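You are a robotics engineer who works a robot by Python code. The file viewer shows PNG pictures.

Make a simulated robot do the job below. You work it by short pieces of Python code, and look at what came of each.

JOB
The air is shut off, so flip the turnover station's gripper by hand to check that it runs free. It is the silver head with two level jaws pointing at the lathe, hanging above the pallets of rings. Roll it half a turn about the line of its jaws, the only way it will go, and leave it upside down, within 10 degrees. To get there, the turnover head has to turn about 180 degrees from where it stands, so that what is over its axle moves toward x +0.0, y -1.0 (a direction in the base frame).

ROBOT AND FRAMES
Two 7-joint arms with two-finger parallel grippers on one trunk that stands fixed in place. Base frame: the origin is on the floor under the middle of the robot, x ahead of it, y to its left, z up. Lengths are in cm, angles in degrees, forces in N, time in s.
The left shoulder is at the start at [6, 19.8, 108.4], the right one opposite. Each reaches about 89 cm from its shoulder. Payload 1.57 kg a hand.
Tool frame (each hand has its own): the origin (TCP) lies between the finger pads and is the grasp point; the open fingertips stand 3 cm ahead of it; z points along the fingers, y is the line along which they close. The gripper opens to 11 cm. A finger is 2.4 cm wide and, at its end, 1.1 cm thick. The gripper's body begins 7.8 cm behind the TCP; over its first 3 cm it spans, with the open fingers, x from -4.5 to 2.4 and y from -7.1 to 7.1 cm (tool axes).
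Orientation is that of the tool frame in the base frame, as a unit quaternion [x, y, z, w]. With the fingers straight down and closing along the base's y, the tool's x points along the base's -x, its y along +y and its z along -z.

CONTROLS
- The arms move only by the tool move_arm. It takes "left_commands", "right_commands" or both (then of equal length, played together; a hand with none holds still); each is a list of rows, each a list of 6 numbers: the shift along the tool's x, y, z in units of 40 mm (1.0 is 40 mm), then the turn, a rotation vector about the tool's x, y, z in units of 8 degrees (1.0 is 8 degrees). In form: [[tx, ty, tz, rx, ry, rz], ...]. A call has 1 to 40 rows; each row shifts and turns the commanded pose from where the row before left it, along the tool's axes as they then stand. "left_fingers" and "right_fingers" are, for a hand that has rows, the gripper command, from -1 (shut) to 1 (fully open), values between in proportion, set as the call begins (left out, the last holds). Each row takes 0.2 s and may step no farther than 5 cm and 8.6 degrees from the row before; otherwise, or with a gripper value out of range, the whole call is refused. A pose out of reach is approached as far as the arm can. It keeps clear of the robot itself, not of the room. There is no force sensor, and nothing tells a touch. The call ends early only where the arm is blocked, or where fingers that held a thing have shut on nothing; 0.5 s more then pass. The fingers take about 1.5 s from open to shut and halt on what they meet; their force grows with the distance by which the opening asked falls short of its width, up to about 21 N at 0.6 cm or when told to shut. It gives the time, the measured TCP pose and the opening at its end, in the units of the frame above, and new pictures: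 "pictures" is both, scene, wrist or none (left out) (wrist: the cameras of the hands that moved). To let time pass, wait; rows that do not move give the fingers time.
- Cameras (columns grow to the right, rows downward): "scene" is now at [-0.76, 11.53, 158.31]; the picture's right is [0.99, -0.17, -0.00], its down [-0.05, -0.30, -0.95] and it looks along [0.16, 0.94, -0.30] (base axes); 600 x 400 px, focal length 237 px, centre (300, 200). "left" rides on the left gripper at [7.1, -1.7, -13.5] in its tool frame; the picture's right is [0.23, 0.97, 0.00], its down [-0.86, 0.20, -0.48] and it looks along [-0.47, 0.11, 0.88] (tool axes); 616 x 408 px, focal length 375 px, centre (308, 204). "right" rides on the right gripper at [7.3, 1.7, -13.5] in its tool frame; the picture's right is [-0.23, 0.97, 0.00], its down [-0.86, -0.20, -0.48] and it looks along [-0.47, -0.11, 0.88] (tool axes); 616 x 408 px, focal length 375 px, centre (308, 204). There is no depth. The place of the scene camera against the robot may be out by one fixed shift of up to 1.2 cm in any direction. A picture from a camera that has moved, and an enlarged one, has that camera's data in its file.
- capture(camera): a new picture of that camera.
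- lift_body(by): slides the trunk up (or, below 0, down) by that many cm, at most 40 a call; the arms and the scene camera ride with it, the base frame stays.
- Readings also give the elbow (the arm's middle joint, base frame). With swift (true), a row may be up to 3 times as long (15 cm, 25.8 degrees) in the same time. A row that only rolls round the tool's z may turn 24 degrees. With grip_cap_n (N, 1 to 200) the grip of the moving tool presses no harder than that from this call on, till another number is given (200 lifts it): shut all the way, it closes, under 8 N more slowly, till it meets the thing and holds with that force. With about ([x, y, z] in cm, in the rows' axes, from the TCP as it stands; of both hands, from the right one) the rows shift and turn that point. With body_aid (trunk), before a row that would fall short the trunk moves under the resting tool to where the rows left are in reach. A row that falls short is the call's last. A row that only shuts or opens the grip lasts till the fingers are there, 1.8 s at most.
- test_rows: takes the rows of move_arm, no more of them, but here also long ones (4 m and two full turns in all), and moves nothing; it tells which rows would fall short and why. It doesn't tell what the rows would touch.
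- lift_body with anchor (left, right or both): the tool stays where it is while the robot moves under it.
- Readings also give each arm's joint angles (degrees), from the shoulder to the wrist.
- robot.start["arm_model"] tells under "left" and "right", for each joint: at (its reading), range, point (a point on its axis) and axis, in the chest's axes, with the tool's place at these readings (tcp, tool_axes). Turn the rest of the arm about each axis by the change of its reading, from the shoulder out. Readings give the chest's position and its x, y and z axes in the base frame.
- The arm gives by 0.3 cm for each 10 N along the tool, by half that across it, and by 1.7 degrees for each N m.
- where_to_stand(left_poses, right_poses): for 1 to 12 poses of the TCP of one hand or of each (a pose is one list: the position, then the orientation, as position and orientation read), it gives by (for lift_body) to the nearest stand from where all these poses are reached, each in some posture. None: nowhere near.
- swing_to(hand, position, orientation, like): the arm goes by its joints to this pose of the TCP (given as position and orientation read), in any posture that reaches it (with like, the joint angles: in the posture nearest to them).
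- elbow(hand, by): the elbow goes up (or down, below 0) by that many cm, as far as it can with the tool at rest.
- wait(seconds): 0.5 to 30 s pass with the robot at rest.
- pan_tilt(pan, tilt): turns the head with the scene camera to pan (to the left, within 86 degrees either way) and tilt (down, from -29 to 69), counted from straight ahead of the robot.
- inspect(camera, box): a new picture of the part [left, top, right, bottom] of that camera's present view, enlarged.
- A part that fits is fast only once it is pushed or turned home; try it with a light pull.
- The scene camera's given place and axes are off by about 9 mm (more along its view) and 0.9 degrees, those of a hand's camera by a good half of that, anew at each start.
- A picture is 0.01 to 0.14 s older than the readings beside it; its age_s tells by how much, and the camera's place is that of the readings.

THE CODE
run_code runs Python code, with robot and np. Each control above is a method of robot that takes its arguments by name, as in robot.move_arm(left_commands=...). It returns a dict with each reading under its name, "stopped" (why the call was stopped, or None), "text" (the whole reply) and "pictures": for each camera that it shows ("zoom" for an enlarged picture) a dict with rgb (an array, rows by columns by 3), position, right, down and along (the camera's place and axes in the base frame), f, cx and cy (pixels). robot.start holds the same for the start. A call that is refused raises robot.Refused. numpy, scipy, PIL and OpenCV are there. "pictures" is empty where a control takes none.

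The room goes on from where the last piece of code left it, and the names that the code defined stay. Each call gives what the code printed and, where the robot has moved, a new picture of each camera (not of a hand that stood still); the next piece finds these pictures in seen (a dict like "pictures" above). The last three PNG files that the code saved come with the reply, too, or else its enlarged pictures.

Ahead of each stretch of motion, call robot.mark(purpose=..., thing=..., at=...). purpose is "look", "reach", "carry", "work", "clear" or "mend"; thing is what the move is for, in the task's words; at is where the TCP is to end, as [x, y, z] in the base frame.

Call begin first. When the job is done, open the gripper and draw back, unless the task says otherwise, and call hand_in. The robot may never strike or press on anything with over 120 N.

Request:
begin()

```text
The code runs in /workdir/runs/start0.
time_s: 0.0
left_position: [54.92, 19.78, 108.48]
left_orientation: [0.0, 1.0, 0.0, 0.0]
left_opening: 11.0
left_joint angles: [-30.0, 26.3, -28.5, 78.1, -7.9, 79.8, 5.3]
left_elbow: [21.31, 22.43, 135.41]
right_position: [54.95, -19.85, 108.6]
right_orientation: [0.0, 1.0, 0.0, 0.0]
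right_opening: 10.99
right_joint angles: [-19.2, 24.5, -13.1, 78.1, -14.7, 80.7, 9.9]
right_elbow: [21.74, -24.73, 135.1]
trunk travel left (down, up): [-53.2, 5.8]
chest position: [0.16, -0.13, 108.37]
chest axes: [[1.0, 0.0, -0.002], [0.0, 1.0, 0.0], [0.002, 0.0, 1.0]]
head pan, tilt: [80.5, 17.6]
at 0 s; pictures: scene, right, left
```

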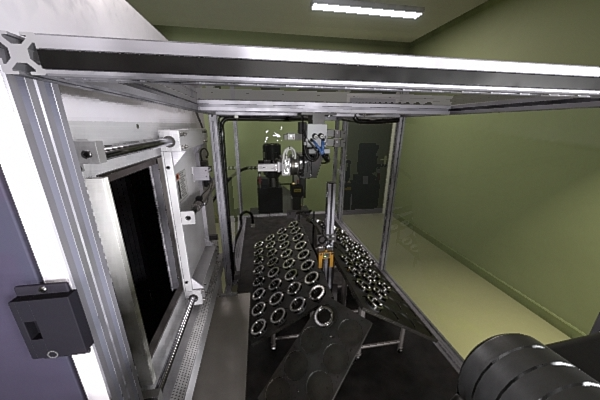

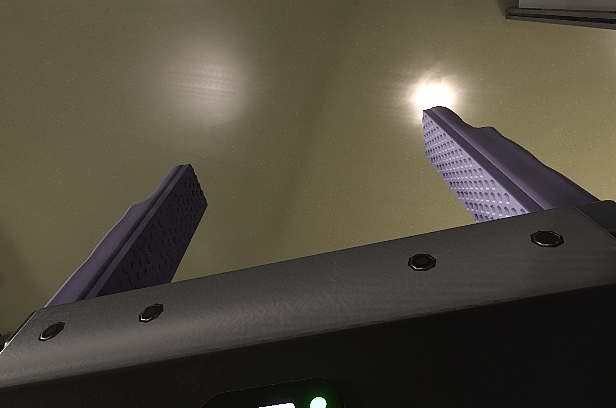

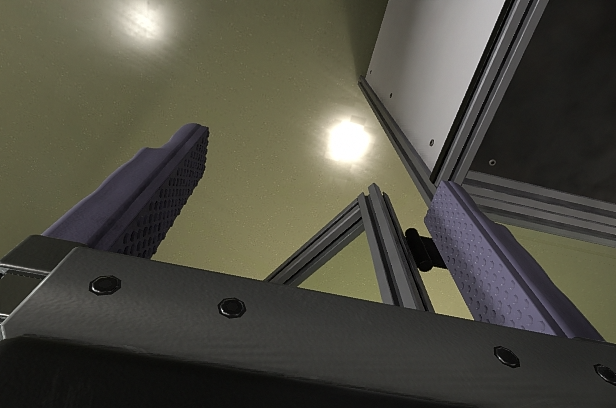

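```python
import json
print(robot.start['text'])
print(robot.start['arm_model'])
for k,v in robot.start['pictures'].items():
    print(k,{a:b for a,b in v.items() if a!='rgb'})
r=robot.inspect(camera='scene',box=[240,110,360,210])
print(r['text'])
r=robot.inspect(camera='scene',box=[180,80,420,280])
```

```text
time_s: 0.0
left_position: [54.92, 19.78, 108.48]
left_orientation: [0.0, 1.0, 0.0, 0.0]
left_opening: 11.0
left_joint angles: [-30.0, 26.3, -28.5, 78.1, -7.9, 79.8, 5.3]
left_elbow: [21.31, 22.43, 135.41]
right_position: [54.95, -19.85, 108.6]
right_orientation: [0.0, 1.0, 0.0, 0.0]
right_opening: 10.99
right_joint angles: [-19.2, 24.5, -13.1, 78.1, -14.7, 80.7, 9.9]
right_elbow: [21.74, -24.73, 135.1]
trunk travel left (down, up): [-53.2, 5.8]
chest position: [0.16, -0.13, 108.37]
chest axes: [[1.0, 0.0, -0.002], [0.0, 1.0, 0.0], [0.002, 0.0, 1.0]]
head pan, tilt: [80.5, 17.6]
{'left': {'at': [-29.99, 26.33, -28.54, 78.1, -7.9, 79.8, 5.35], 'range': [[-129.0, 129.0], [-84.0, 118.0], [-147.0, 147.0], [2.0, 147.0], [-164.0, 164.0], [-81.0, 81.0], [-172.0, 172.0]], 'point': [[5.82, 14.35, -15.02], [5.79, 19.85, 0.03], [9.32, 20.76, 8.52], [20.89, 22.48, 26.99], [32.07, 21.94, 28.65], [54.4, 19.85, 24.69], [54.43, 19.85, 17.69]], 'axis': [[-0.0018, 0.3429, 0.9394], [0.5004, 0.8136, -0.2961], [-0.3824, -0.0991, -0.9187], [0.0684, 0.9885, -0.1351], [-0.9805, 0.0916, 0.1738], [0.0931, 0.9957, 0.0002], [-0.0033, 0.0001, 1.0]], 'slides': [False, False, False, False, False, False, False], 'tcp': [54.48, 19.85, 0.39], 'tool_axes': [[-1.0, -0.0001, -0.0033], [-0.0001, 1.0, -0.0001], [0.0033, -0.0001, -1.0]]}, 'right': {'at': [-19.22, 24.5, -13.05, 78.12, -14.73, 80.73, 9.93], 'range': [[-129.0, 129.0], [-84.0, 118.0], [-147.0, 147.0], [2.0, 147.0], [-164.0, 164.0], [-81.0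, 81.0], [-172.0, 172.0]], 'point': [[5.82, -14.34, -15.02], [5.79, -19.84, 0.04], [9.39, -21.54, 8.37], [21.08, -24.73, 26.56], [32.21, -23.72, 28.32], [54.37, -19.84, 24.74], [54.4, -19.84, 17.74]], 'axis': [[0.0018, 0.3429, -0.9394], [-0.3299, 0.887, 0.3231], [0.3898, -0.1838, 0.9024], [-0.1272, 0.9598, 0.2504], [0.9728, 0.17, -0.1575], [-0.1723, 0.985, -0.0007], [0.0038, -0.0001, -1.0]], 'slides': [False, False, False, False, False, False, False], 'tcp': [54.46, -19.84, 0.43], 'tool_axes': [[-1.0, 0.0001, -0.0038], [0.0001, 1.0, -0.0001], [0.0038, -0.0001, -1.0]]}}
scene {'position': array([ -0.76,  11.53, 158.31]), 'right': array([ 0.9862, -0.1653, -0.0019]), 'down': array([-0.0519, -0.2984, -0.953 ]), 'along': array([ 0.1569,  0.94  , -0.3029]), 'f': 237.4, 'cx': 300.0, 'cy': 200.0, 'age_s': 0.076}
right {'position': array([ 47.56, -18.15, 122.14]), 'right': array([0.2281, 0.9736, 0.    ]), 'down': array([ 0.8557, -0.2005,  0.4772]), 'along': array([ 0.4646, -0.1089, -0.8788]), 'f': 375.3, 'cx': 308.0, 'cy': 204.0, 'age_s': 0.074}
left {'position': array([ 47.84,  18.2 , 122.01]), 'right': array([-2.284e-01,  9.735e-01, -1.000e-04]), 'down': array([0.8559, 0.2009, 0.4766]), 'along': array([ 0.4639,  0.1088, -0.8792]), 'f': 375.3, 'cx': 308.0, 'cy': 204.0, 'age_s': 0.083}
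4.00 times; it has an f, cx and cy of its own
at 0 s; pictures: 002_zoom.png, 003_zoom.png
```

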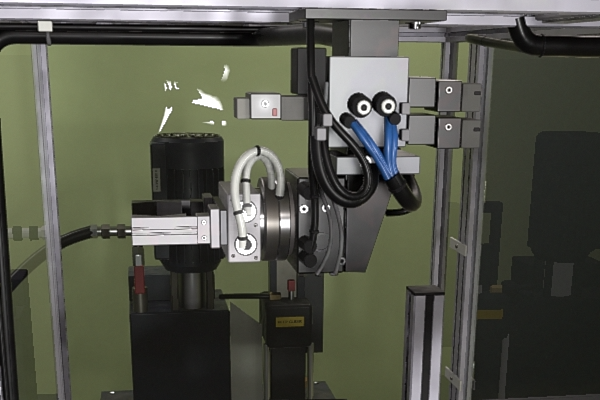

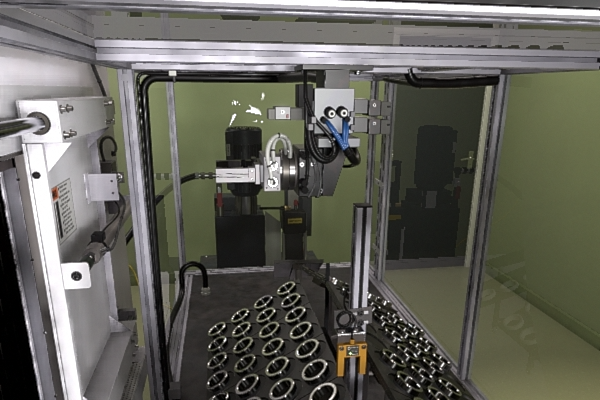

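```python
from PIL import Image
Z={}
def zoom(name,cam,box):
    r=robot.inspect(camera=cam,box=box)
    p=r['pictures']['zoom']; Z[name]=p
    print(name,{a:b for a,b in p.items() if a!='rgb'},p['rgb'].shape)
    return p
def save(p,name,s=1):
    im=Image.fromarray(p['rgb'].astype(np.uint8))
    if s!=1: im=im.resize((int(im.width*s),int(im.height*s)),Image.LANCZOS)
    im.save(name+'.png')
p=zoom('a0','scene',[252,143,312,183]); save(p,'a0',2)
p=zoom('a1','scene',[270,108,345,158]); save(p,'a1',2)
p=zoom('a2','scene',[270,170,390,330]); save(p,'a2',2)
```

```text
a0 {'position': array([ -0.76,  11.53, 158.31]), 'right': array([ 0.9862, -0.1653, -0.0019]), 'down': array([-0.0519, -0.2984, -0.953 ]), 'along': array([ 0.1569,  0.94  , -0.3029]), 'f': 2373.8, 'cx': 480.0, 'cy': 570.0, 'age_s': 0.076} (400, 600, 3)
a1 {'position': array([ -0.76,  11.53, 158.31]), 'right': array([ 0.9862, -0.1653, -0.0019]), 'down': array([-0.0519, -0.2984, -0.953 ]), 'along': array([ 0.1569,  0.94  , -0.3029]), 'f': 1899.0, 'cx': 240.0, 'cy': 736.0, 'age_s': 0.076} (400, 600, 3)
a2 {'position': array([ -0.76,  11.53, 158.31]), 'right': array([ 0.9862, -0.1653, -0.0019]), 'down': array([-0.0519, -0.2984, -0.953 ]), 'along': array([ 0.1569,  0.94  , -0.3029]), 'f': 593.4, 'cx': 225.0, 'cy': 75.0, 'age_s': 0.076} (400, 600, 3)
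at 0 s; pictures: a0.png, a1.png, a2.png
```

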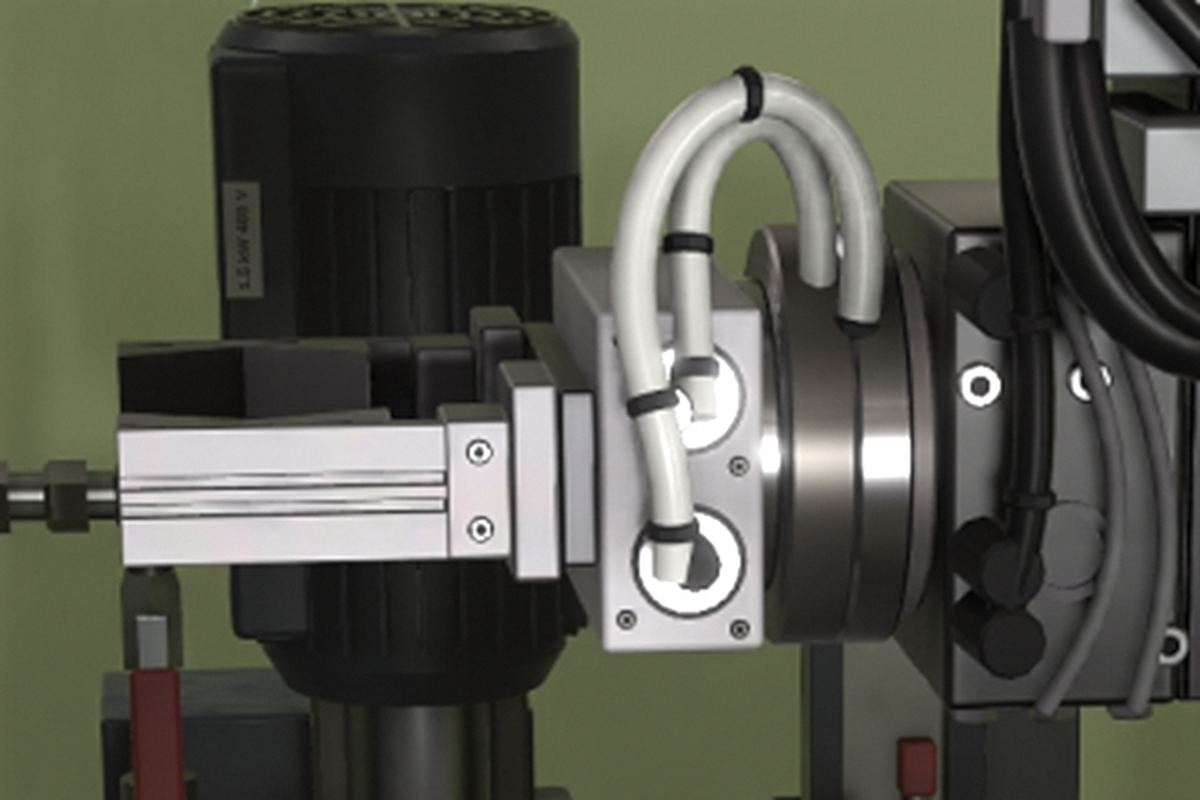

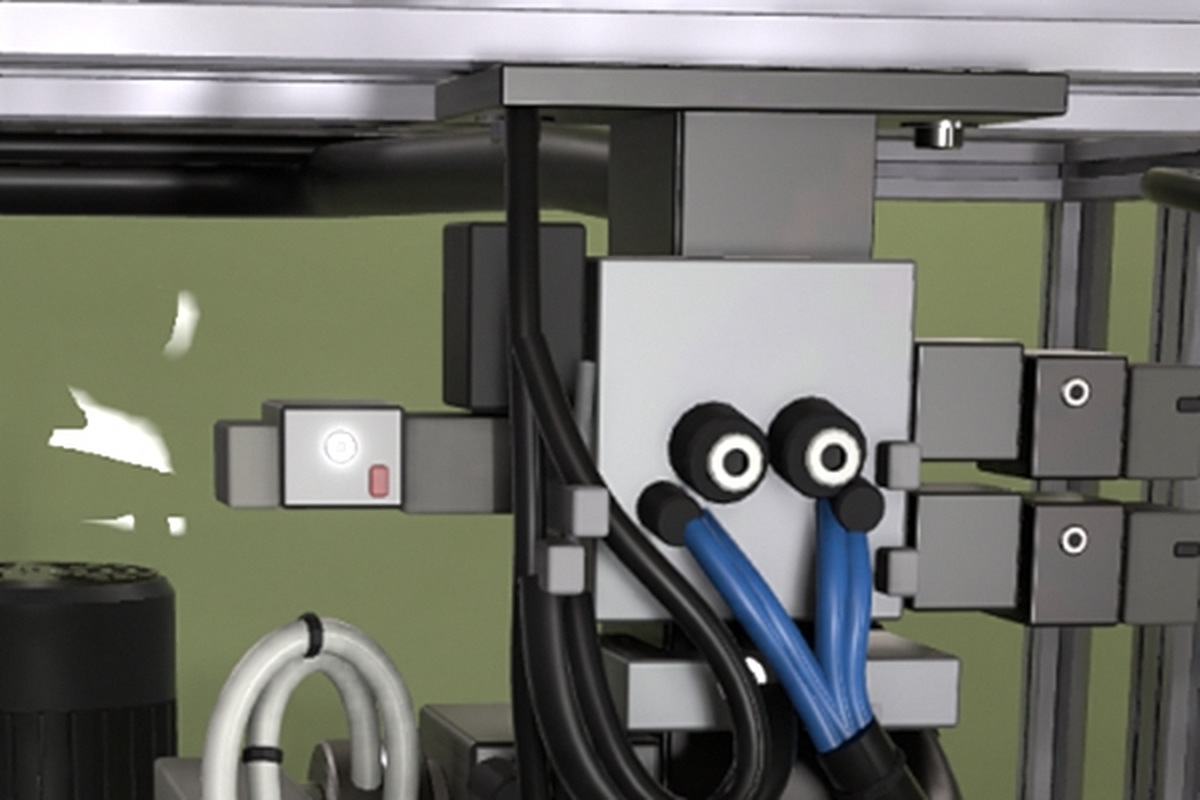

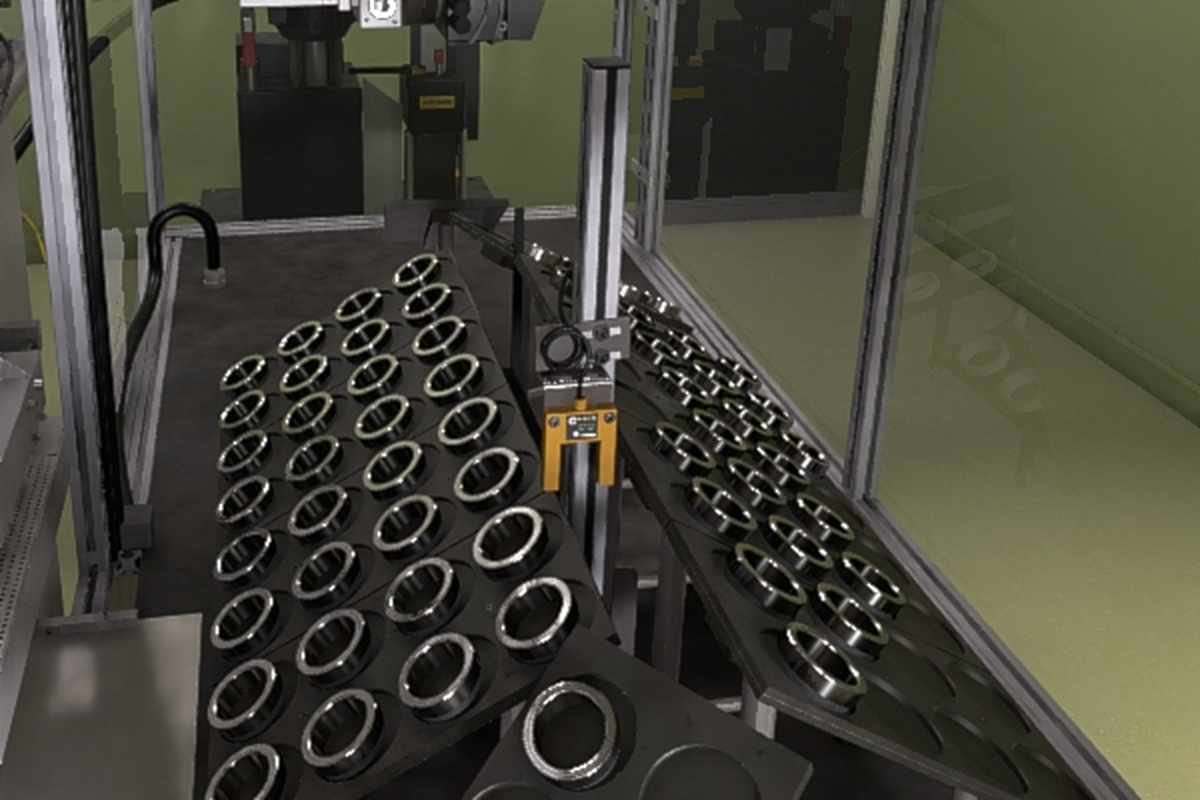

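```python
S={}
S['s0']=robot.start['pictures']['scene']
robot.mark(purpose='look',thing='turnover head and the way into the cell',at=[54.92,19.78,108.48])
r=robot.pan_tilt(pan=42,tilt=17.6)
print(r['text'])
S['s1']=r['pictures']['scene']
print({a:b for a,b in S['s1'].items() if a!='rgb'})
save(S['s1'],'s1',2); save(S['s0'],'s0',2)
```

```text
time_s: 1.4
left_position: [54.93, 19.8, 108.5]
left_orientation: [0.0, 1.0, 0.0, -0.001]
left_opening: 11.0
left_joint angles: [-29.9, 26.4, -28.5, 77.9, -7.9, 79.9, 5.3]
left_elbow: [21.31, 22.43, 135.41]
right_position: [54.97, -19.84, 108.63]
right_orientation: [0.0, 1.0, 0.0, -0.001]
right_opening: 10.99
right_joint angles: [-19.2, 24.6, -13.0, 78.0, -14.7, 80.9, 9.9]
right_elbow: [21.2, -24.67, 134.98]
trunk travel left (down, up): [-53.2, 5.8]
chest position: [0.16, -0.13, 108.37]
chest axes: [[1.0, 0.0, -0.002], [0.0, 1.0, 0.0], [0.002, 0.0, 1.0]]
head pan, tilt: [42.0, 17.6]
{'position': array([  6.01,   7.82, 158.3 ]), 'right': array([ 0.6686, -0.7437, -0.0013]), 'down': array([-0.2269, -0.2023, -0.9527]), 'along': array([ 0.7082,  0.6372, -0.304 ]), 'f': 237.4, 'cx': 300.0, 'cy': 200.0, 'age_s': 0.063}
at 1 s; pictures: scene, s1.png, s0.png
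```

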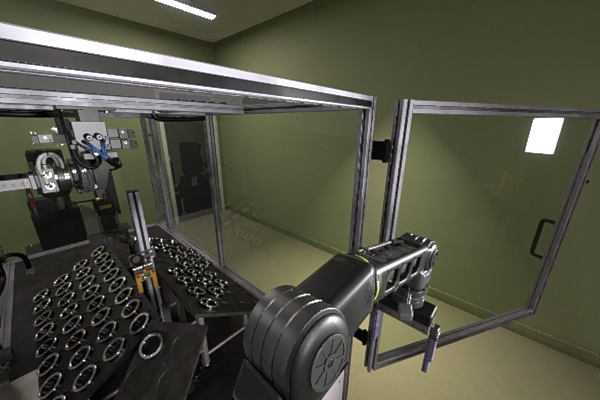

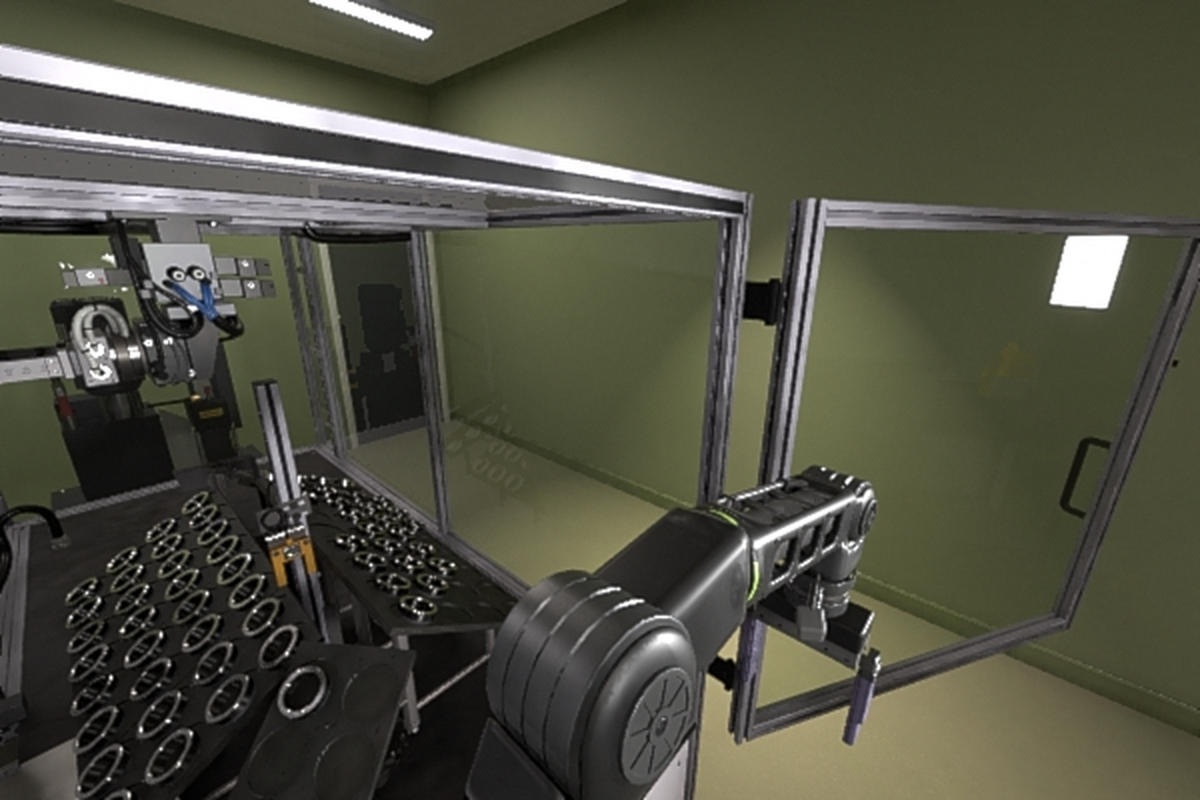

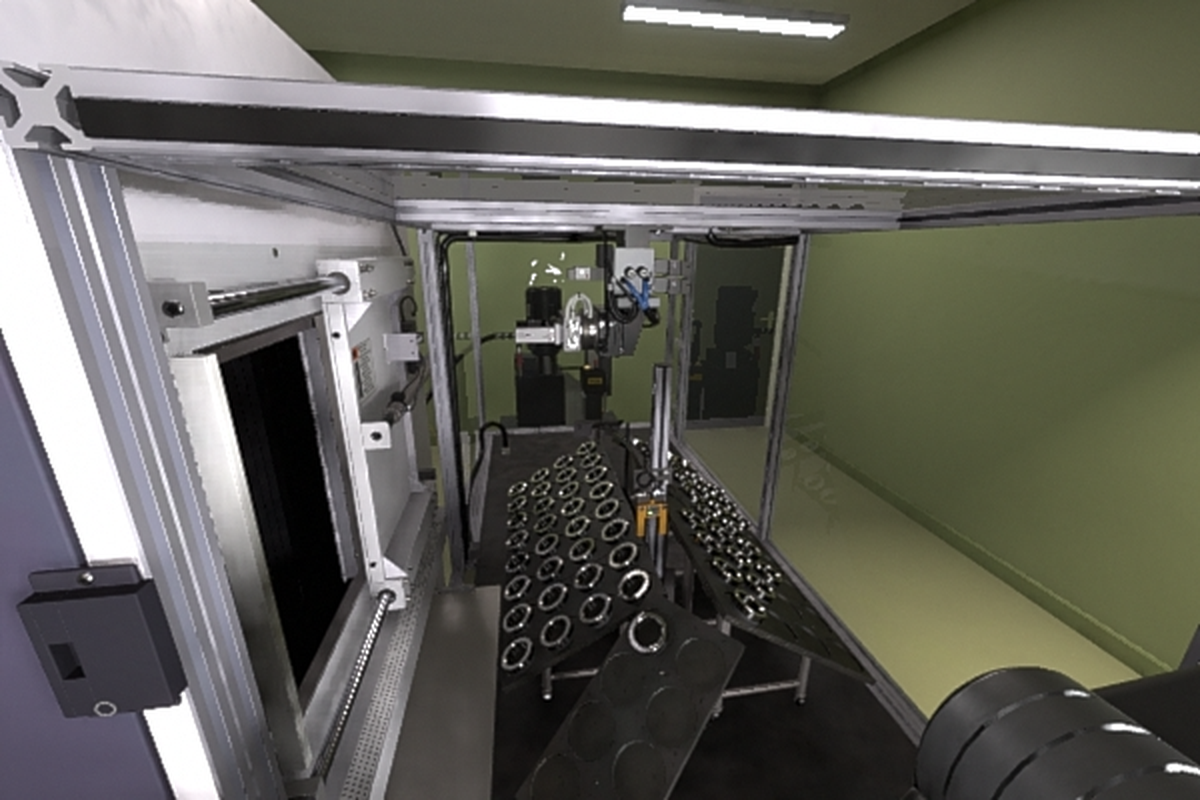

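```python
p=zoom('b0','scene',[0,145,90,205]); save(p,'b0',2)
p=zoom('b1','scene',[25,100,145,180]); save(p,'b1',2)
p=zoom('b2','scene',[60,180,270,320]); save(p,'b2',2)
```

```text
b0 {'position': array([  6.01,   7.82, 158.3 ]), 'right': array([ 0.6686, -0.7437, -0.0013]), 'down': array([-0.2269, -0.2023, -0.9527]), 'along': array([ 0.7082,  0.6372, -0.304 ]), 'f': 1582.5, 'cx': 2000.0, 'cy': 366.7, 'age_s': 0.063} (400, 600, 3)
b1 {'position': array([  6.01,   7.82, 158.3 ]), 'right': array([ 0.6686, -0.7437, -0.0013]), 'down': array([-0.2269, -0.2023, -0.9527]), 'along': array([ 0.7082,  0.6372, -0.304 ]), 'f': 1186.9, 'cx': 1375.0, 'cy': 500.0, 'age_s': 0.063} (400, 600, 3)
b2 {'position': array([  6.01,   7.82, 158.3 ]), 'right': array([ 0.6686, -0.7437, -0.0013]), 'down': array([-0.2269, -0.2023, -0.9527]), 'along': array([ 0.7082,  0.6372, -0.304 ]), 'f': 678.2, 'cx': 685.7, 'cy': 57.1, 'age_s': 0.063} (400, 600, 3)
at 1 s; pictures: b0.png, b1.png, b2.png
```

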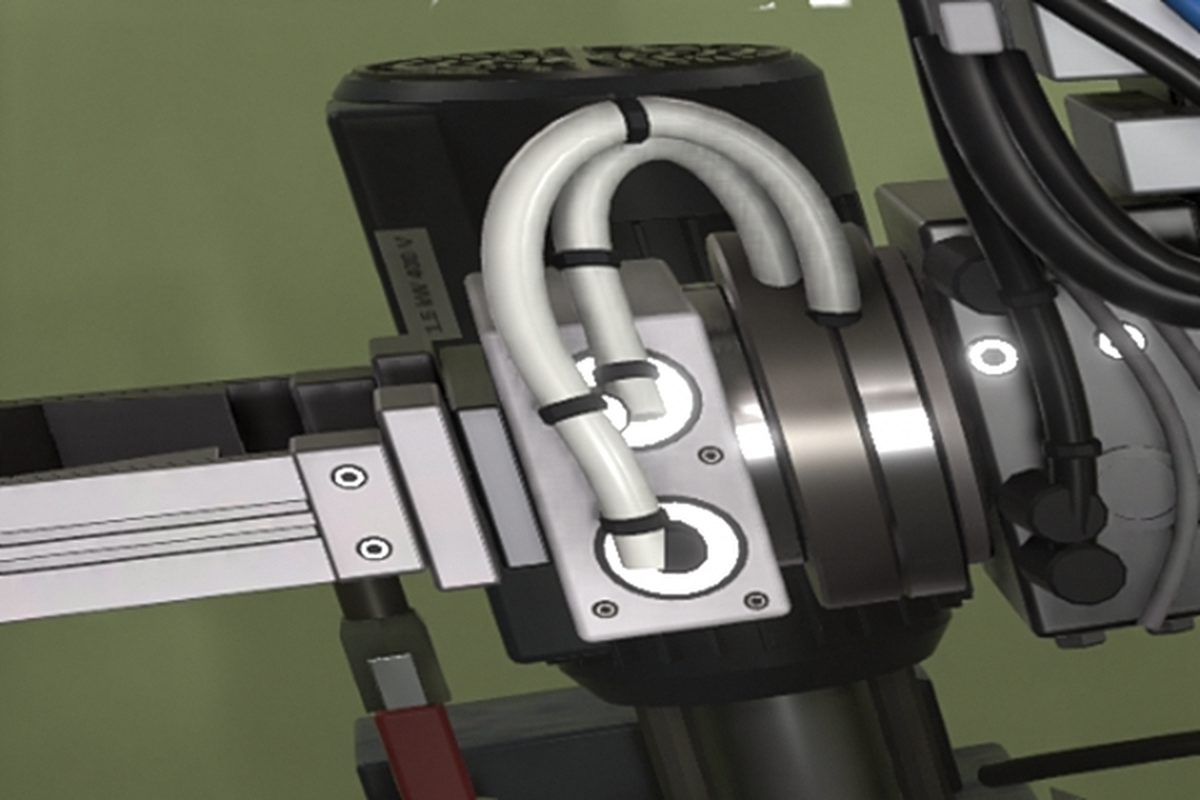

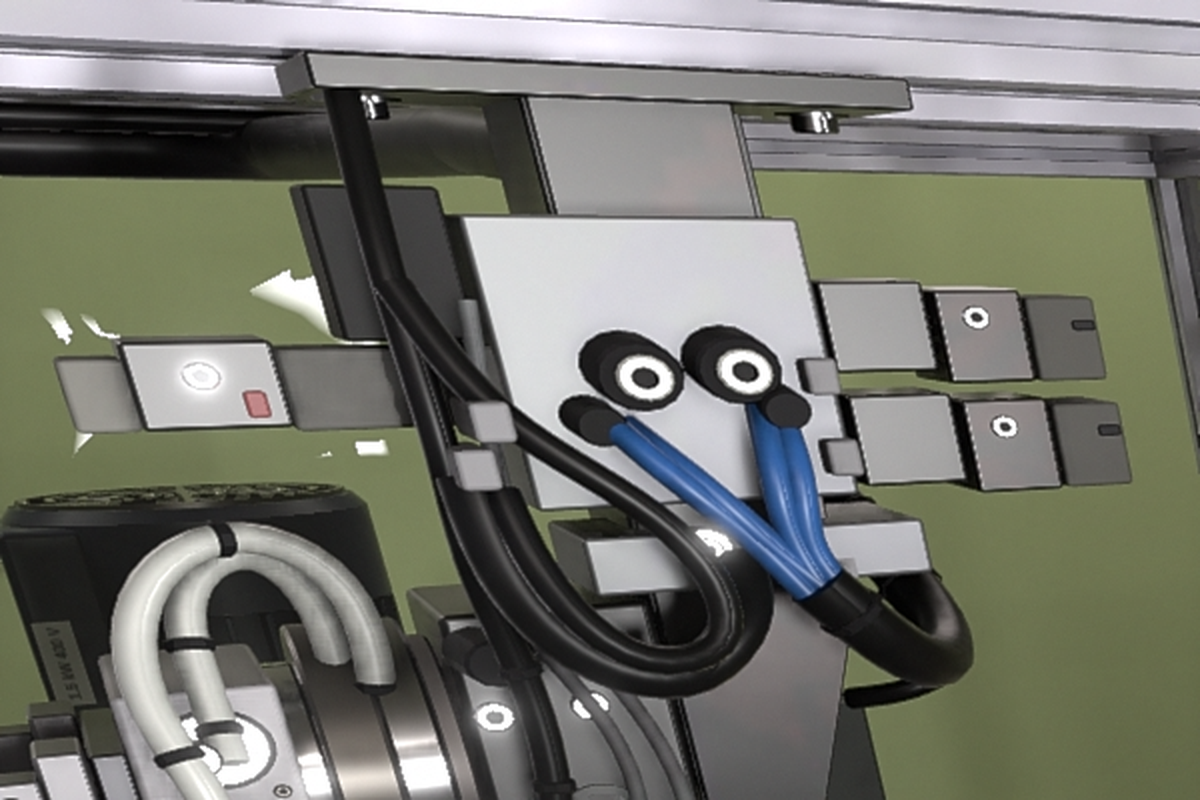

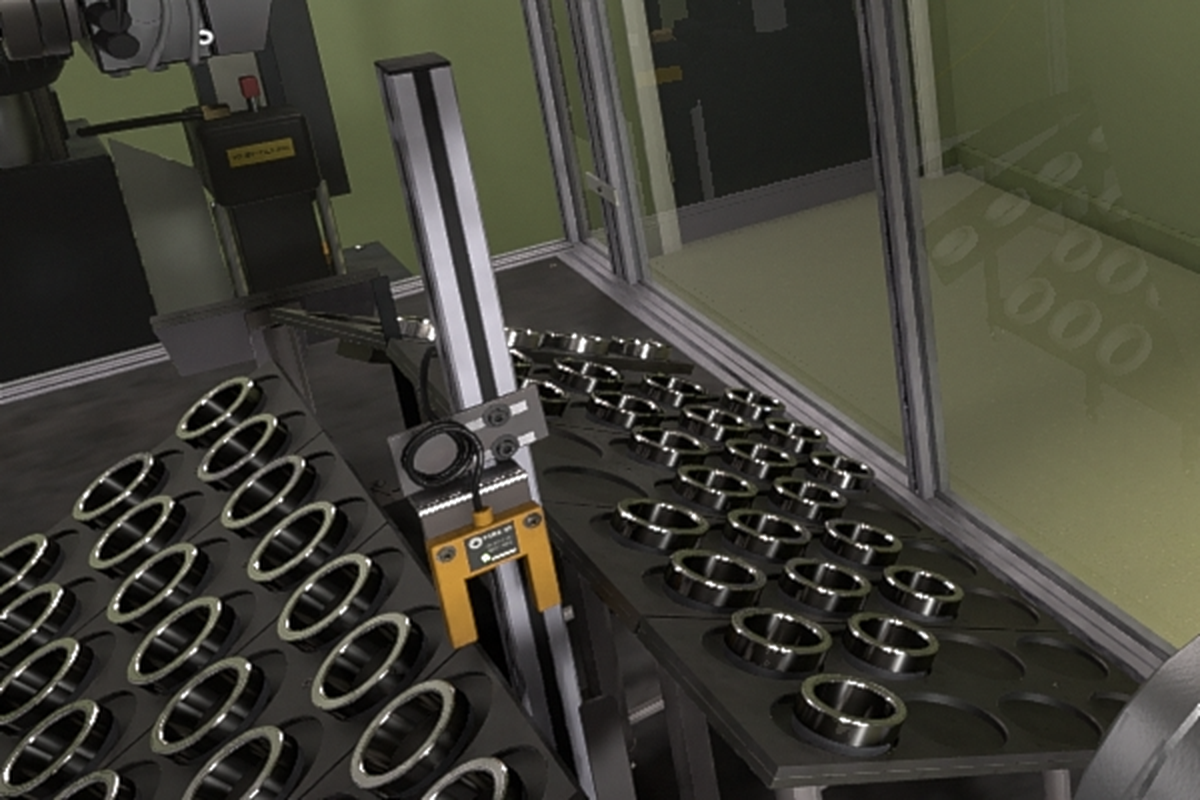

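```python
np.set_printoptions(precision=2,suppress=True)
def ray(p,u,v,s=2):
    u=u/s; v=v/s
    d=np.array(p['along'])+np.array(p['right'])*(u-p['cx'])/p['f']+np.array(p['down'])*(v-p['cy'])/p['f']
    return np.array(p['position'],float),d/np.linalg.norm(d)
def tri(*rays):
    A=np.zeros((3,3));b=np.zeros(3)
    for o,d in rays:
        M=np.eye(3)-np.outer(d,d);A+=M;b+=M@o
    x=np.linalg.solve(A,b)
    return x,[round(float(np.linalg.norm(np.cross(x-o,d))),2) for o,d in rays]
def proj(p,X,s=2):
    d=np.array(X,float)-p['position']
    z=d@p['along']
    return np.array([(d@p['right']/z*p['f']+p['cx'])*s,(d@p['down']/z*p['f']+p['cy'])*s])
def onplane(r,ax,val):
    o,d=r; return o+d*(val-o[ax])/d[ax]
pairs={'jaw screw up':('a0',479,452,'b0',348,476),'jaw screw lo':('a0',481,529,'b0',374,548),
'body ll':('a0',626,619,'b0',605,609),'body lr':('a0',740,629,'b0',756,600),'body mr':('a0',738,466,'b0',711,455),
'act screw':('a0',980,386,'b0',992,356),'tie top':('a0',750,92,'b0',634,118),
'valve L':('a1',341,446,'b1',201,376),'port1':('a1',736,462,'b1',646,378),'port2':('a1',833,457,'b1',744,371),'sol1':('a1',1076,391,'b1',976,317),
'plate':('a1',503,66,'b1',305,53),
'post top':('a2',583,66,'b2',383,73),'fork screw':('a2',553,421,'b2',446,553),'fork2':('a2',609,419,'b2',533,520),
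'ring':('a2',824,655,'b2',850,700)}
for k,(a,u,v,b,u2,v2) in pairs.items():
    print(k,*tri(ray(Z[a],u,v),ray(Z[b],u2,v2)))
print('near ring',tri(ray(S['s0'],647,632),ray(S['s1'],303,690)))
print('lamp end',tri(ray(S['s0'],842,30),ray(S['s1'],430,35)))
```

```text
jaw screw up [  3.78  81.34 147.09] [0.27, 0.27]
jaw screw lo [  3.78  81.39 145.94] [0.27, 0.27]
body ll [  5.96  82.   144.4 ] [0.27, 0.27]
body lr [  7.67  81.87 144.21] [0.28, 0.28]
body mr [  7.7   82.12 146.64] [0.27, 0.27]
act screw [ 11.39  82.14 147.74] [0.28, 0.28]
tie top [  8.1   83.3  152.01] [0.25, 0.25]
valve L [  8.46  81.55 155.47] [0.25, 0.25]
port1 [ 15.33  79.83 155.21] [0.26, 0.26]
port2 [ 17.05  79.61 155.29] [0.26, 0.26]
sol1 [ 22.09  81.4  156.34] [0.26, 0.26]
plate [ 11.51  82.18 161.92] [0.26, 0.26]
post top [ 21.6   89.14 139.2 ] [0.29, 0.29]
fork screw [ 18.1   81.37 116.27] [0.34, 0.34]
fork2 [ 21.87  80.68 116.52] [0.4, 0.4]
ring [ 29.01  62.33 111.33] [0.28, 0.28]
near ring (array([ 14.33,  62.45, 108.46]), [0.37, 0.37])
lamp end (array([152.2 , 248.91, 254.98]), [0.89, 0.89])
at 1 s; pictures: none, as the robot has not moved
```

```python
L0=robot.start['pictures']['left']
print('hinge',tri(ray(S['s1'],722,672),ray(L0,422,250,1)))
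print('door corner',tri(ray(S['s1'],740,742),ray(L0,368,190,1)))
for y in (30,33,36,39):
    print(y,'beam s0',onplane(ray(S['s0'],600,155),1,y),'s1',onplane(ray(S['s1'],400,165),1,y),'post top',onplane(ray(S['s1'],735,215),1,y),'left post',onplane(ray(S['s0'],80,160),1,y),'lock',onplane(ray(S['s0'],185,690),1,y))
p=zoom('l0','left',[120,100,270,200]); save(p,'l0',2)
p=zoom('l1','left',[380,160,530,260]); save(p,'l1',2)
p=zoom('g0','scene',[330,270,495,380]); save(p,'g0',2)
```

```text
hinge (array([67.96, 35.32, 88.48]), [0.4, 0.4])
door corner (array([68.46, 31.17, 75.08]), [0.46, 0.46])
30 beam s0 [  2.34  30.   161.5 ] s1 [ 17.39  30.   161.85] post top [ 49.38  30.   161.24] left post [-13.79  30.   160.94] lock [-15.84  30.   140.23]
33 beam s0 [  2.84  33.   162.02] s1 [ 18.93  33.   162.33] post top [ 55.25  33.   161.64] left post [-15.9   33.   161.36] lock [-18.29  33.   137.29]
36 beam s0 [  3.35  36.   162.53] s1 [ 20.46  36.   162.81] post top [ 61.12  36.   162.03] left post [-18.02  36.   161.79] lock [-20.74  36.   134.35]
39 beam s0 [  3.85  39.   163.05] s1 [ 22.    39.   163.29] post top [ 66.98  39.   162.43] left post [-20.13  39.   162.22] lock [-23.19  39.   131.42]
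l0 {'position': array([ 47.87,  18.21, 122.05]), 'right': array([-0.23,  0.97,  0.  ]), 'down': array([0.86, 0.2 , 0.48]), 'along': array([ 0.46,  0.11, -0.88]), 'f': 1531.1, 'cx': 769.0, 'cy': 424.3, 'age_s': 0.07} (408, 616, 3)
l1 {'position': array([ 47.87,  18.21, 122.05]), 'right': array([-0.23,  0.97,  0.  ]), 'down': array([0.86, 0.2 , 0.48]), 'along': array([ 0.46,  0.11, -0.88]), 'f': 1531.1, 'cx': -291.8, 'cy': 179.5, 'age_s': 0.07} (408, 616, 3)
g0 {'position': array([  6.01,   7.82, 158.3 ]), 'right': array([ 0.67, -0.74, -0.  ]), 'down': array([-0.23, -0.2 , -0.95]), 'along': array([ 0.71,  0.64, -0.3 ]), 'f': 863.2, 'cx': -109.1, 'cy': -254.5, 'age_s': 0.063} (400, 600, 3)
at 1 s; pictures: l0.png, l1.png, g0.png
```

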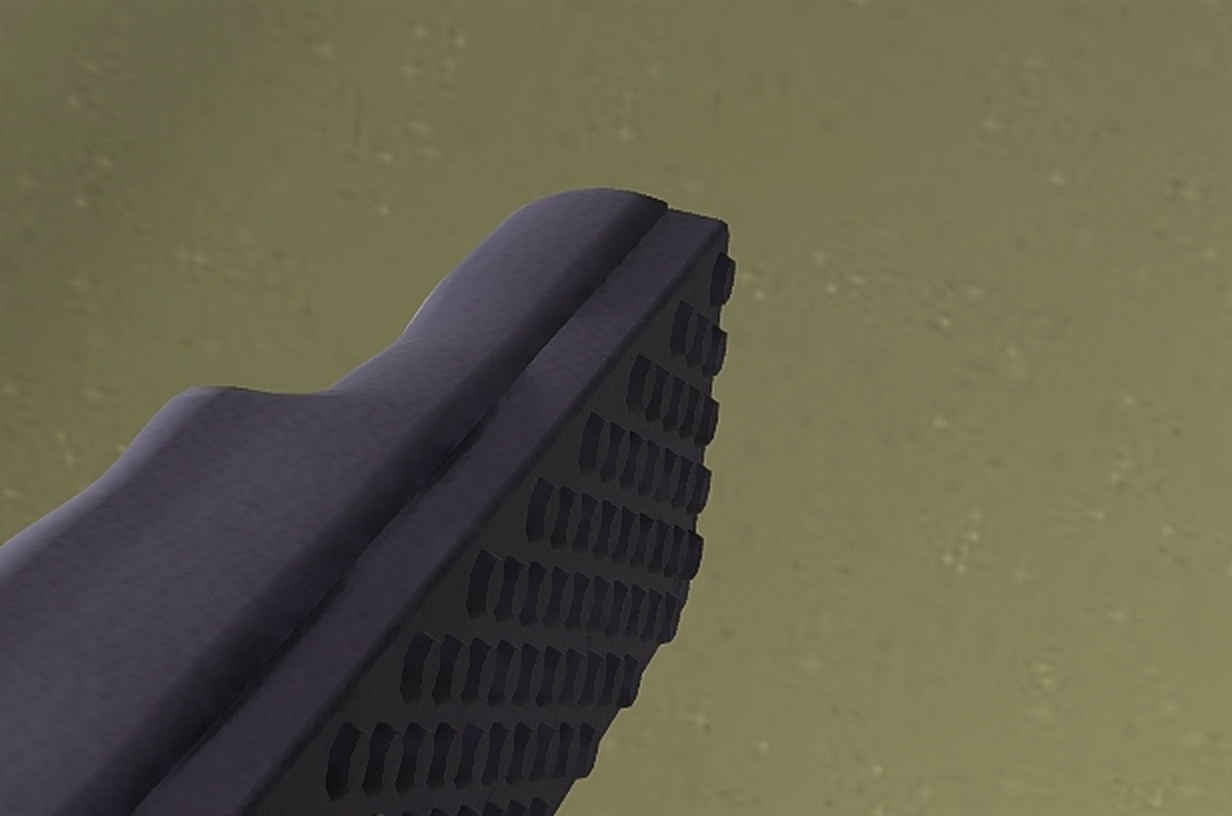

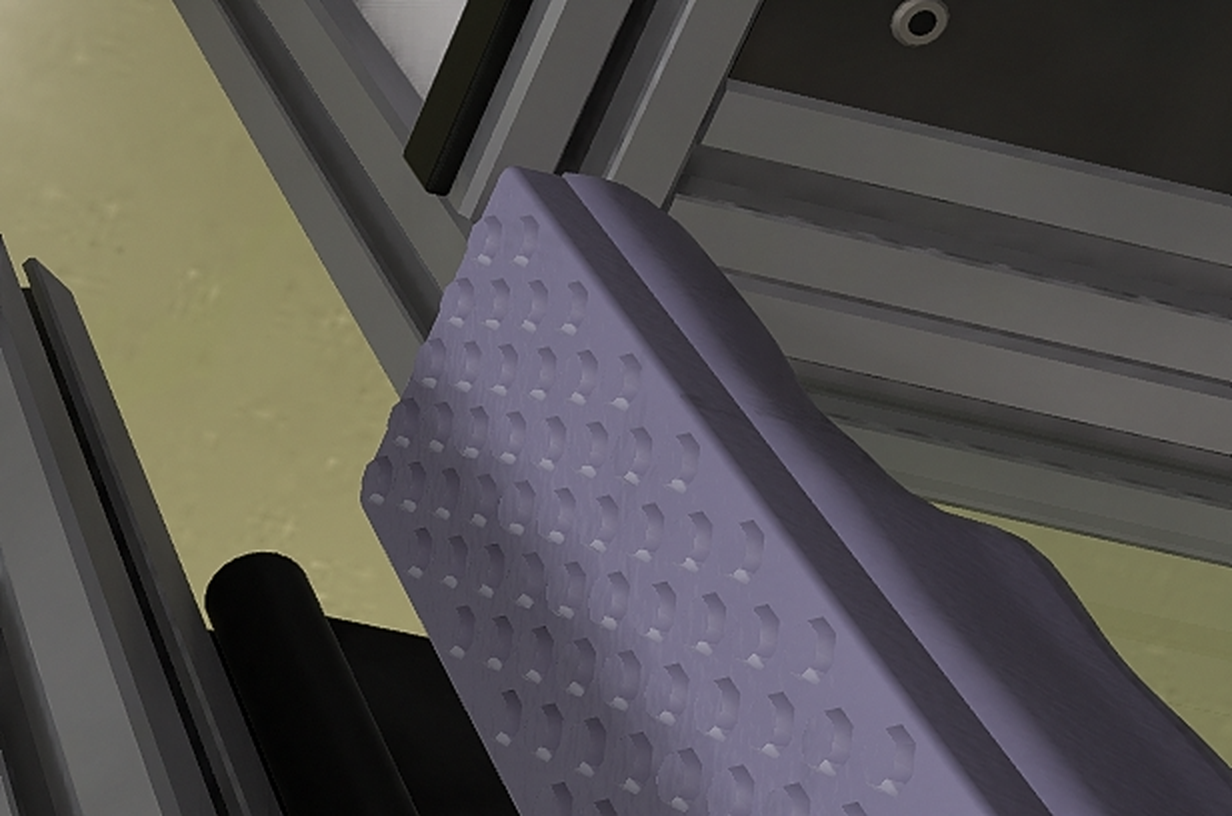

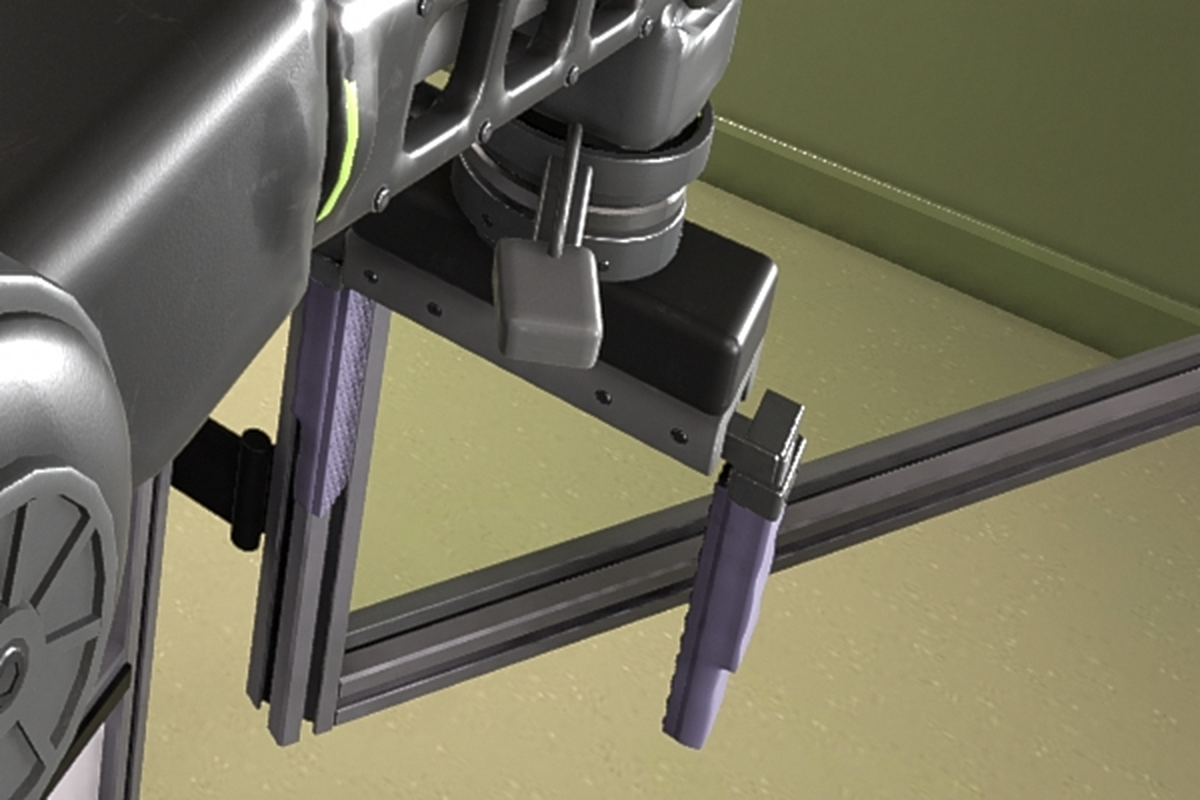

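```python
import cv2
from scipy.spatial.transform import Rotation as Rot, Slerp
def mosaic(cam,W,H,n=3,x0=0,y0=0):
    out=[]
    for j in range(n):
        for i in range(n):
            r=robot.inspect(camera=cam,box=[x0+i*W,y0+j*H,x0+(i+1)*W,y0+(j+1)*H])
            out.append(r['pictures']['zoom'])
    return out
M1=mosaic('scene',150,100,4)
r=robot.pan_tilt(pan=85,tilt=26)
S['s2']=r['pictures']['scene']; last=r
print({a:b for a,b in S['s2'].items() if a!='rgb'})
M2=mosaic('scene',150,100,4)
save(S['s2'],'s2',2)
c=proj(S['s2'],[6,83,147],1);print(c)
p=zoom('c0','scene',[int(c[0])-33,int(c[1])-22,int(c[0])+33,int(c[1])+22]); save(p,'c0',2)
```

```text
{'position': array([ -1.7 ,  11.37, 156.63]), 'right': array([ 1.  , -0.09, -0.  ]), 'down': array([-0.04, -0.44, -0.9 ]), 'along': array([ 0.08,  0.9 , -0.44]), 'f': 237.4, 'cx': 300.0, 'cy': 200.0, 'age_s': 0.067}
[304.9  121.21]
c0 {'position': array([ -1.7 ,  11.37, 156.63]), 'right': array([ 1.  , -0.09, -0.  ]), 'down': array([-0.04, -0.44, -0.9 ]), 'along': array([ 0.08,  0.9 , -0.44]), 'f': 2158.0, 'cx': 263.6, 'cy': 918.2, 'age_s': 0.067} (400, 600, 3)
at 3 s; pictures: scene, s2.png, c0.png
```

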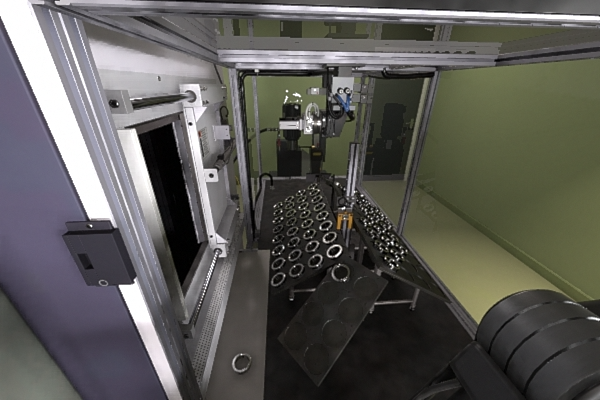

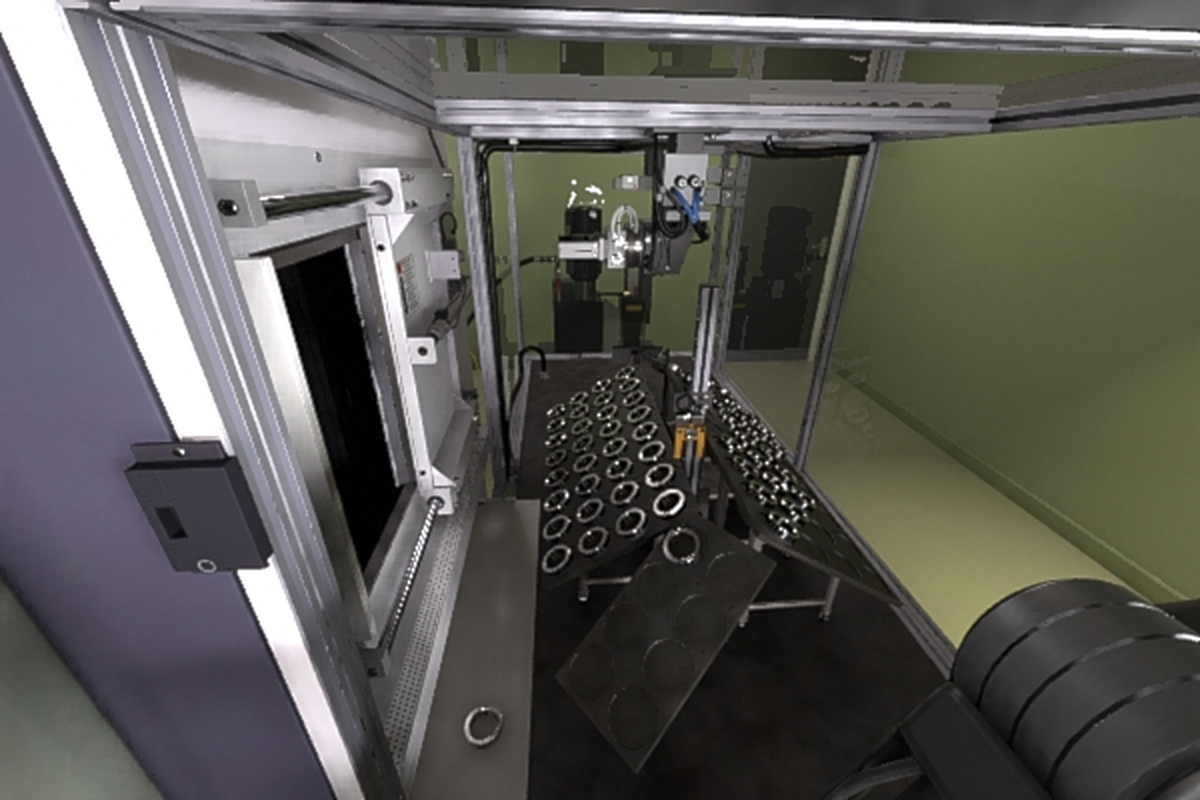

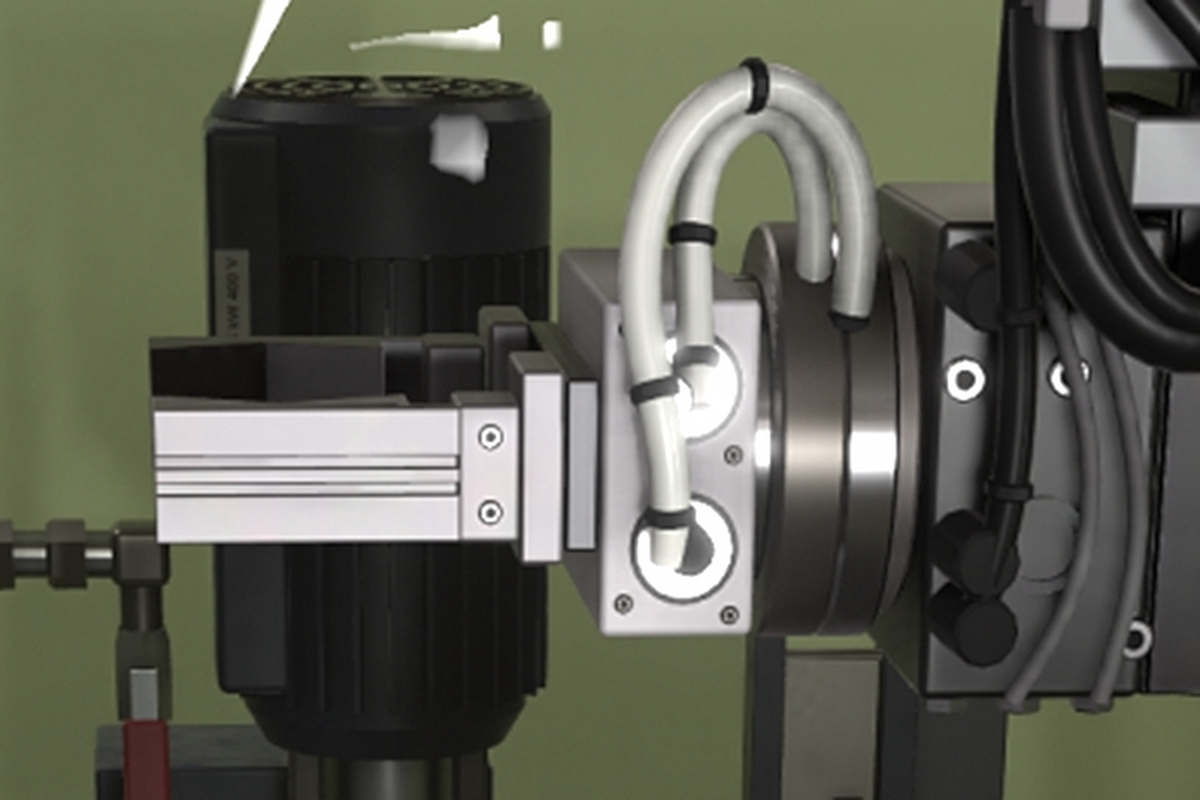

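```python
from scipy.optimize import least_squares
def stitch(M,n=4):
    img=np.vstack([np.hstack([M[j*n+i]['rgb'] for i in range(n)]) for j in range(n)])
    p=dict(M[0]); p['rgb']=img; return p
B1,B2=stitch(M1),stitch(M2)
print(B1['f'],B1['cx'],B1['cy'],B1['rgb'].shape)
def Rc(p): return np.array([p['right'],p['down'],p['along']]).T
def Kc(p): return np.array([[p['f'],0,p['cx']-0.5],[0,p['f'],p['cy']-0.5],[0,0,1]])
H=Kc(B2)@Rc(B2).T@Rc(B1)@np.linalg.inv(Kc(B1))
g1=cv2.warpPerspective(cv2.cvtColor(B1['rgb'],cv2.COLOR_RGB2GRAY),H,(2400,1600),flags=cv2.INTER_AREA)
g2=cv2.cvtColor(B2['rgb'],cv2.COLOR_RGB2GRAY)
sift=cv2.SIFT_create(contrastThreshold=0.02)
k1,d1=sift.detectAndCompute(g1,None);k2,d2=sift.detectAndCompute(g2,None)
ms=[m for m,n in cv2.BFMatcher().knnMatch(d1,d2,k=2) if m.distance<0.7*n.distance]
u1=cv2.perspectiveTransform(np.array([[k1[m.queryIdx].pt for m in ms]])-0.25,np.linalg.inv(H))[0]+0.5
u2=np.array([k2[m.trainIdx].pt for m in ms])+0.25
print(len(ms))
def corr(p,e):
    q=dict(p);R=Rc(p);R2=R@Rot.from_rotvec(np.radians(e[:3])).as_matrix()
    q['right'],q['down'],q['along']=R2.T; q['position']=p['position']+R@e[3:6]; return q
def dirs(p,u):
    d=np.c_[(u[:,0]-p['cx'])/p['f'],(u[:,1]-p['cy'])/p['f'],np.ones(len(u))]@Rc(p).T
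    return d/np.linalg.norm(d,axis=1)[:,None]
def epi(e,u1,u2):
    a,b=corr(B1,e),corr(B2,e);da,db=dirs(a,u1),dirs(b,u2);t=b['position']-a['position']
    n=np.cross(t,da);n/=np.linalg.norm(n,axis=1)[:,None]
    return np.degrees((n*db).sum(1))
r0=epi(np.zeros(6),u1,u2);ok=np.abs(r0)<0.8;u1,u2=u1[ok],u2[ok]
sol=least_squares(lambda e:np.r_[epi(e,u1,u2)/0.04,e/0.55],np.zeros(6),loss='soft_l1')
eS=sol.x;r1=epi(eS,u1,u2);print(eS,len(u1),np.median(np.abs(r1)),np.sqrt(np.diag(np.linalg.inv(sol.jac.T@sol.jac))))
ok=np.abs(r1)<0.06;u1,u2=u1[ok],u2[ok]
a,b=corr(B1,eS),corr(B2,eS)
PC=np.array([tri(ray(a,*x,1),ray(b,*y,1))[0] for x,y in zip(u1,u2)])
for k,(a_,u,v,b_,uu,vv) in pairs.items():
    print(k,*tri(ray(corr(Z[a_],eS),u,v),ray(corr(Z[b_],eS),uu,vv)))
im=B2['rgb'].copy();done=[]
for X,u in zip(PC,u2):
    if all(abs(u[0]-d[0])>130 or abs(u[1]-d[1])>35 for d in done):
        done.append(u);cv2.circle(im,tuple(int(t) for t in u),4,(255,0,0),-1)
        cv2.putText(im,'%d,%d,%d'%tuple(X),(int(u[0])+5,int(u[1])),0,0.6,(255,255,0),2)
Image.fromarray(im[100:1500,800:2200]).save('pc.png')
```

```text
949.5 1200.0 800.0 (1600, 2400, 3)
357
[ 0.05  0.1  -0.54  0.18 -0.03 -0.02] 202 0.01661344849556795 [0.11 0.53 0.21 0.16 0.54 0.55]
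jaw screw up [  3.94  81.11 146.89] [0.01, 0.01]
jaw screw lo [  3.95  81.17 145.74] [0.01, 0.01]
body ll [  6.13  81.83 144.2 ] [0.01, 0.01]
body lr [  7.85  81.74 144.03] [0.01, 0.01]
body mr [  7.86  81.94 146.46] [0.01, 0.01]
act screw [ 11.54  82.03 147.59] [0.01, 0.01]
tie top [  8.2   83.02 151.84] [0.01, 0.01]
valve L [  8.53  81.25 155.3 ] [0.0, 0.0]
port1 [ 15.4   79.65 155.09] [0.0, 0.0]
port2 [ 17.13  79.48 155.19] [0.01, 0.01]
sol1 [ 22.17  81.33 156.27] [0.0, 0.0]
plate [ 11.52  81.89 161.76] [0.0, 0.0]
post top [ 21.87  89.24 139.05] [0.02, 0.02]
fork screw [ 18.63  81.73 115.84] [0.01, 0.01]
fork2 [ 22.49  81.23 116.01] [0.07, 0.07]
ring [ 29.68  62.51 111.02] [0.02, 0.02]
at 3 s; pictures: pc.png
```

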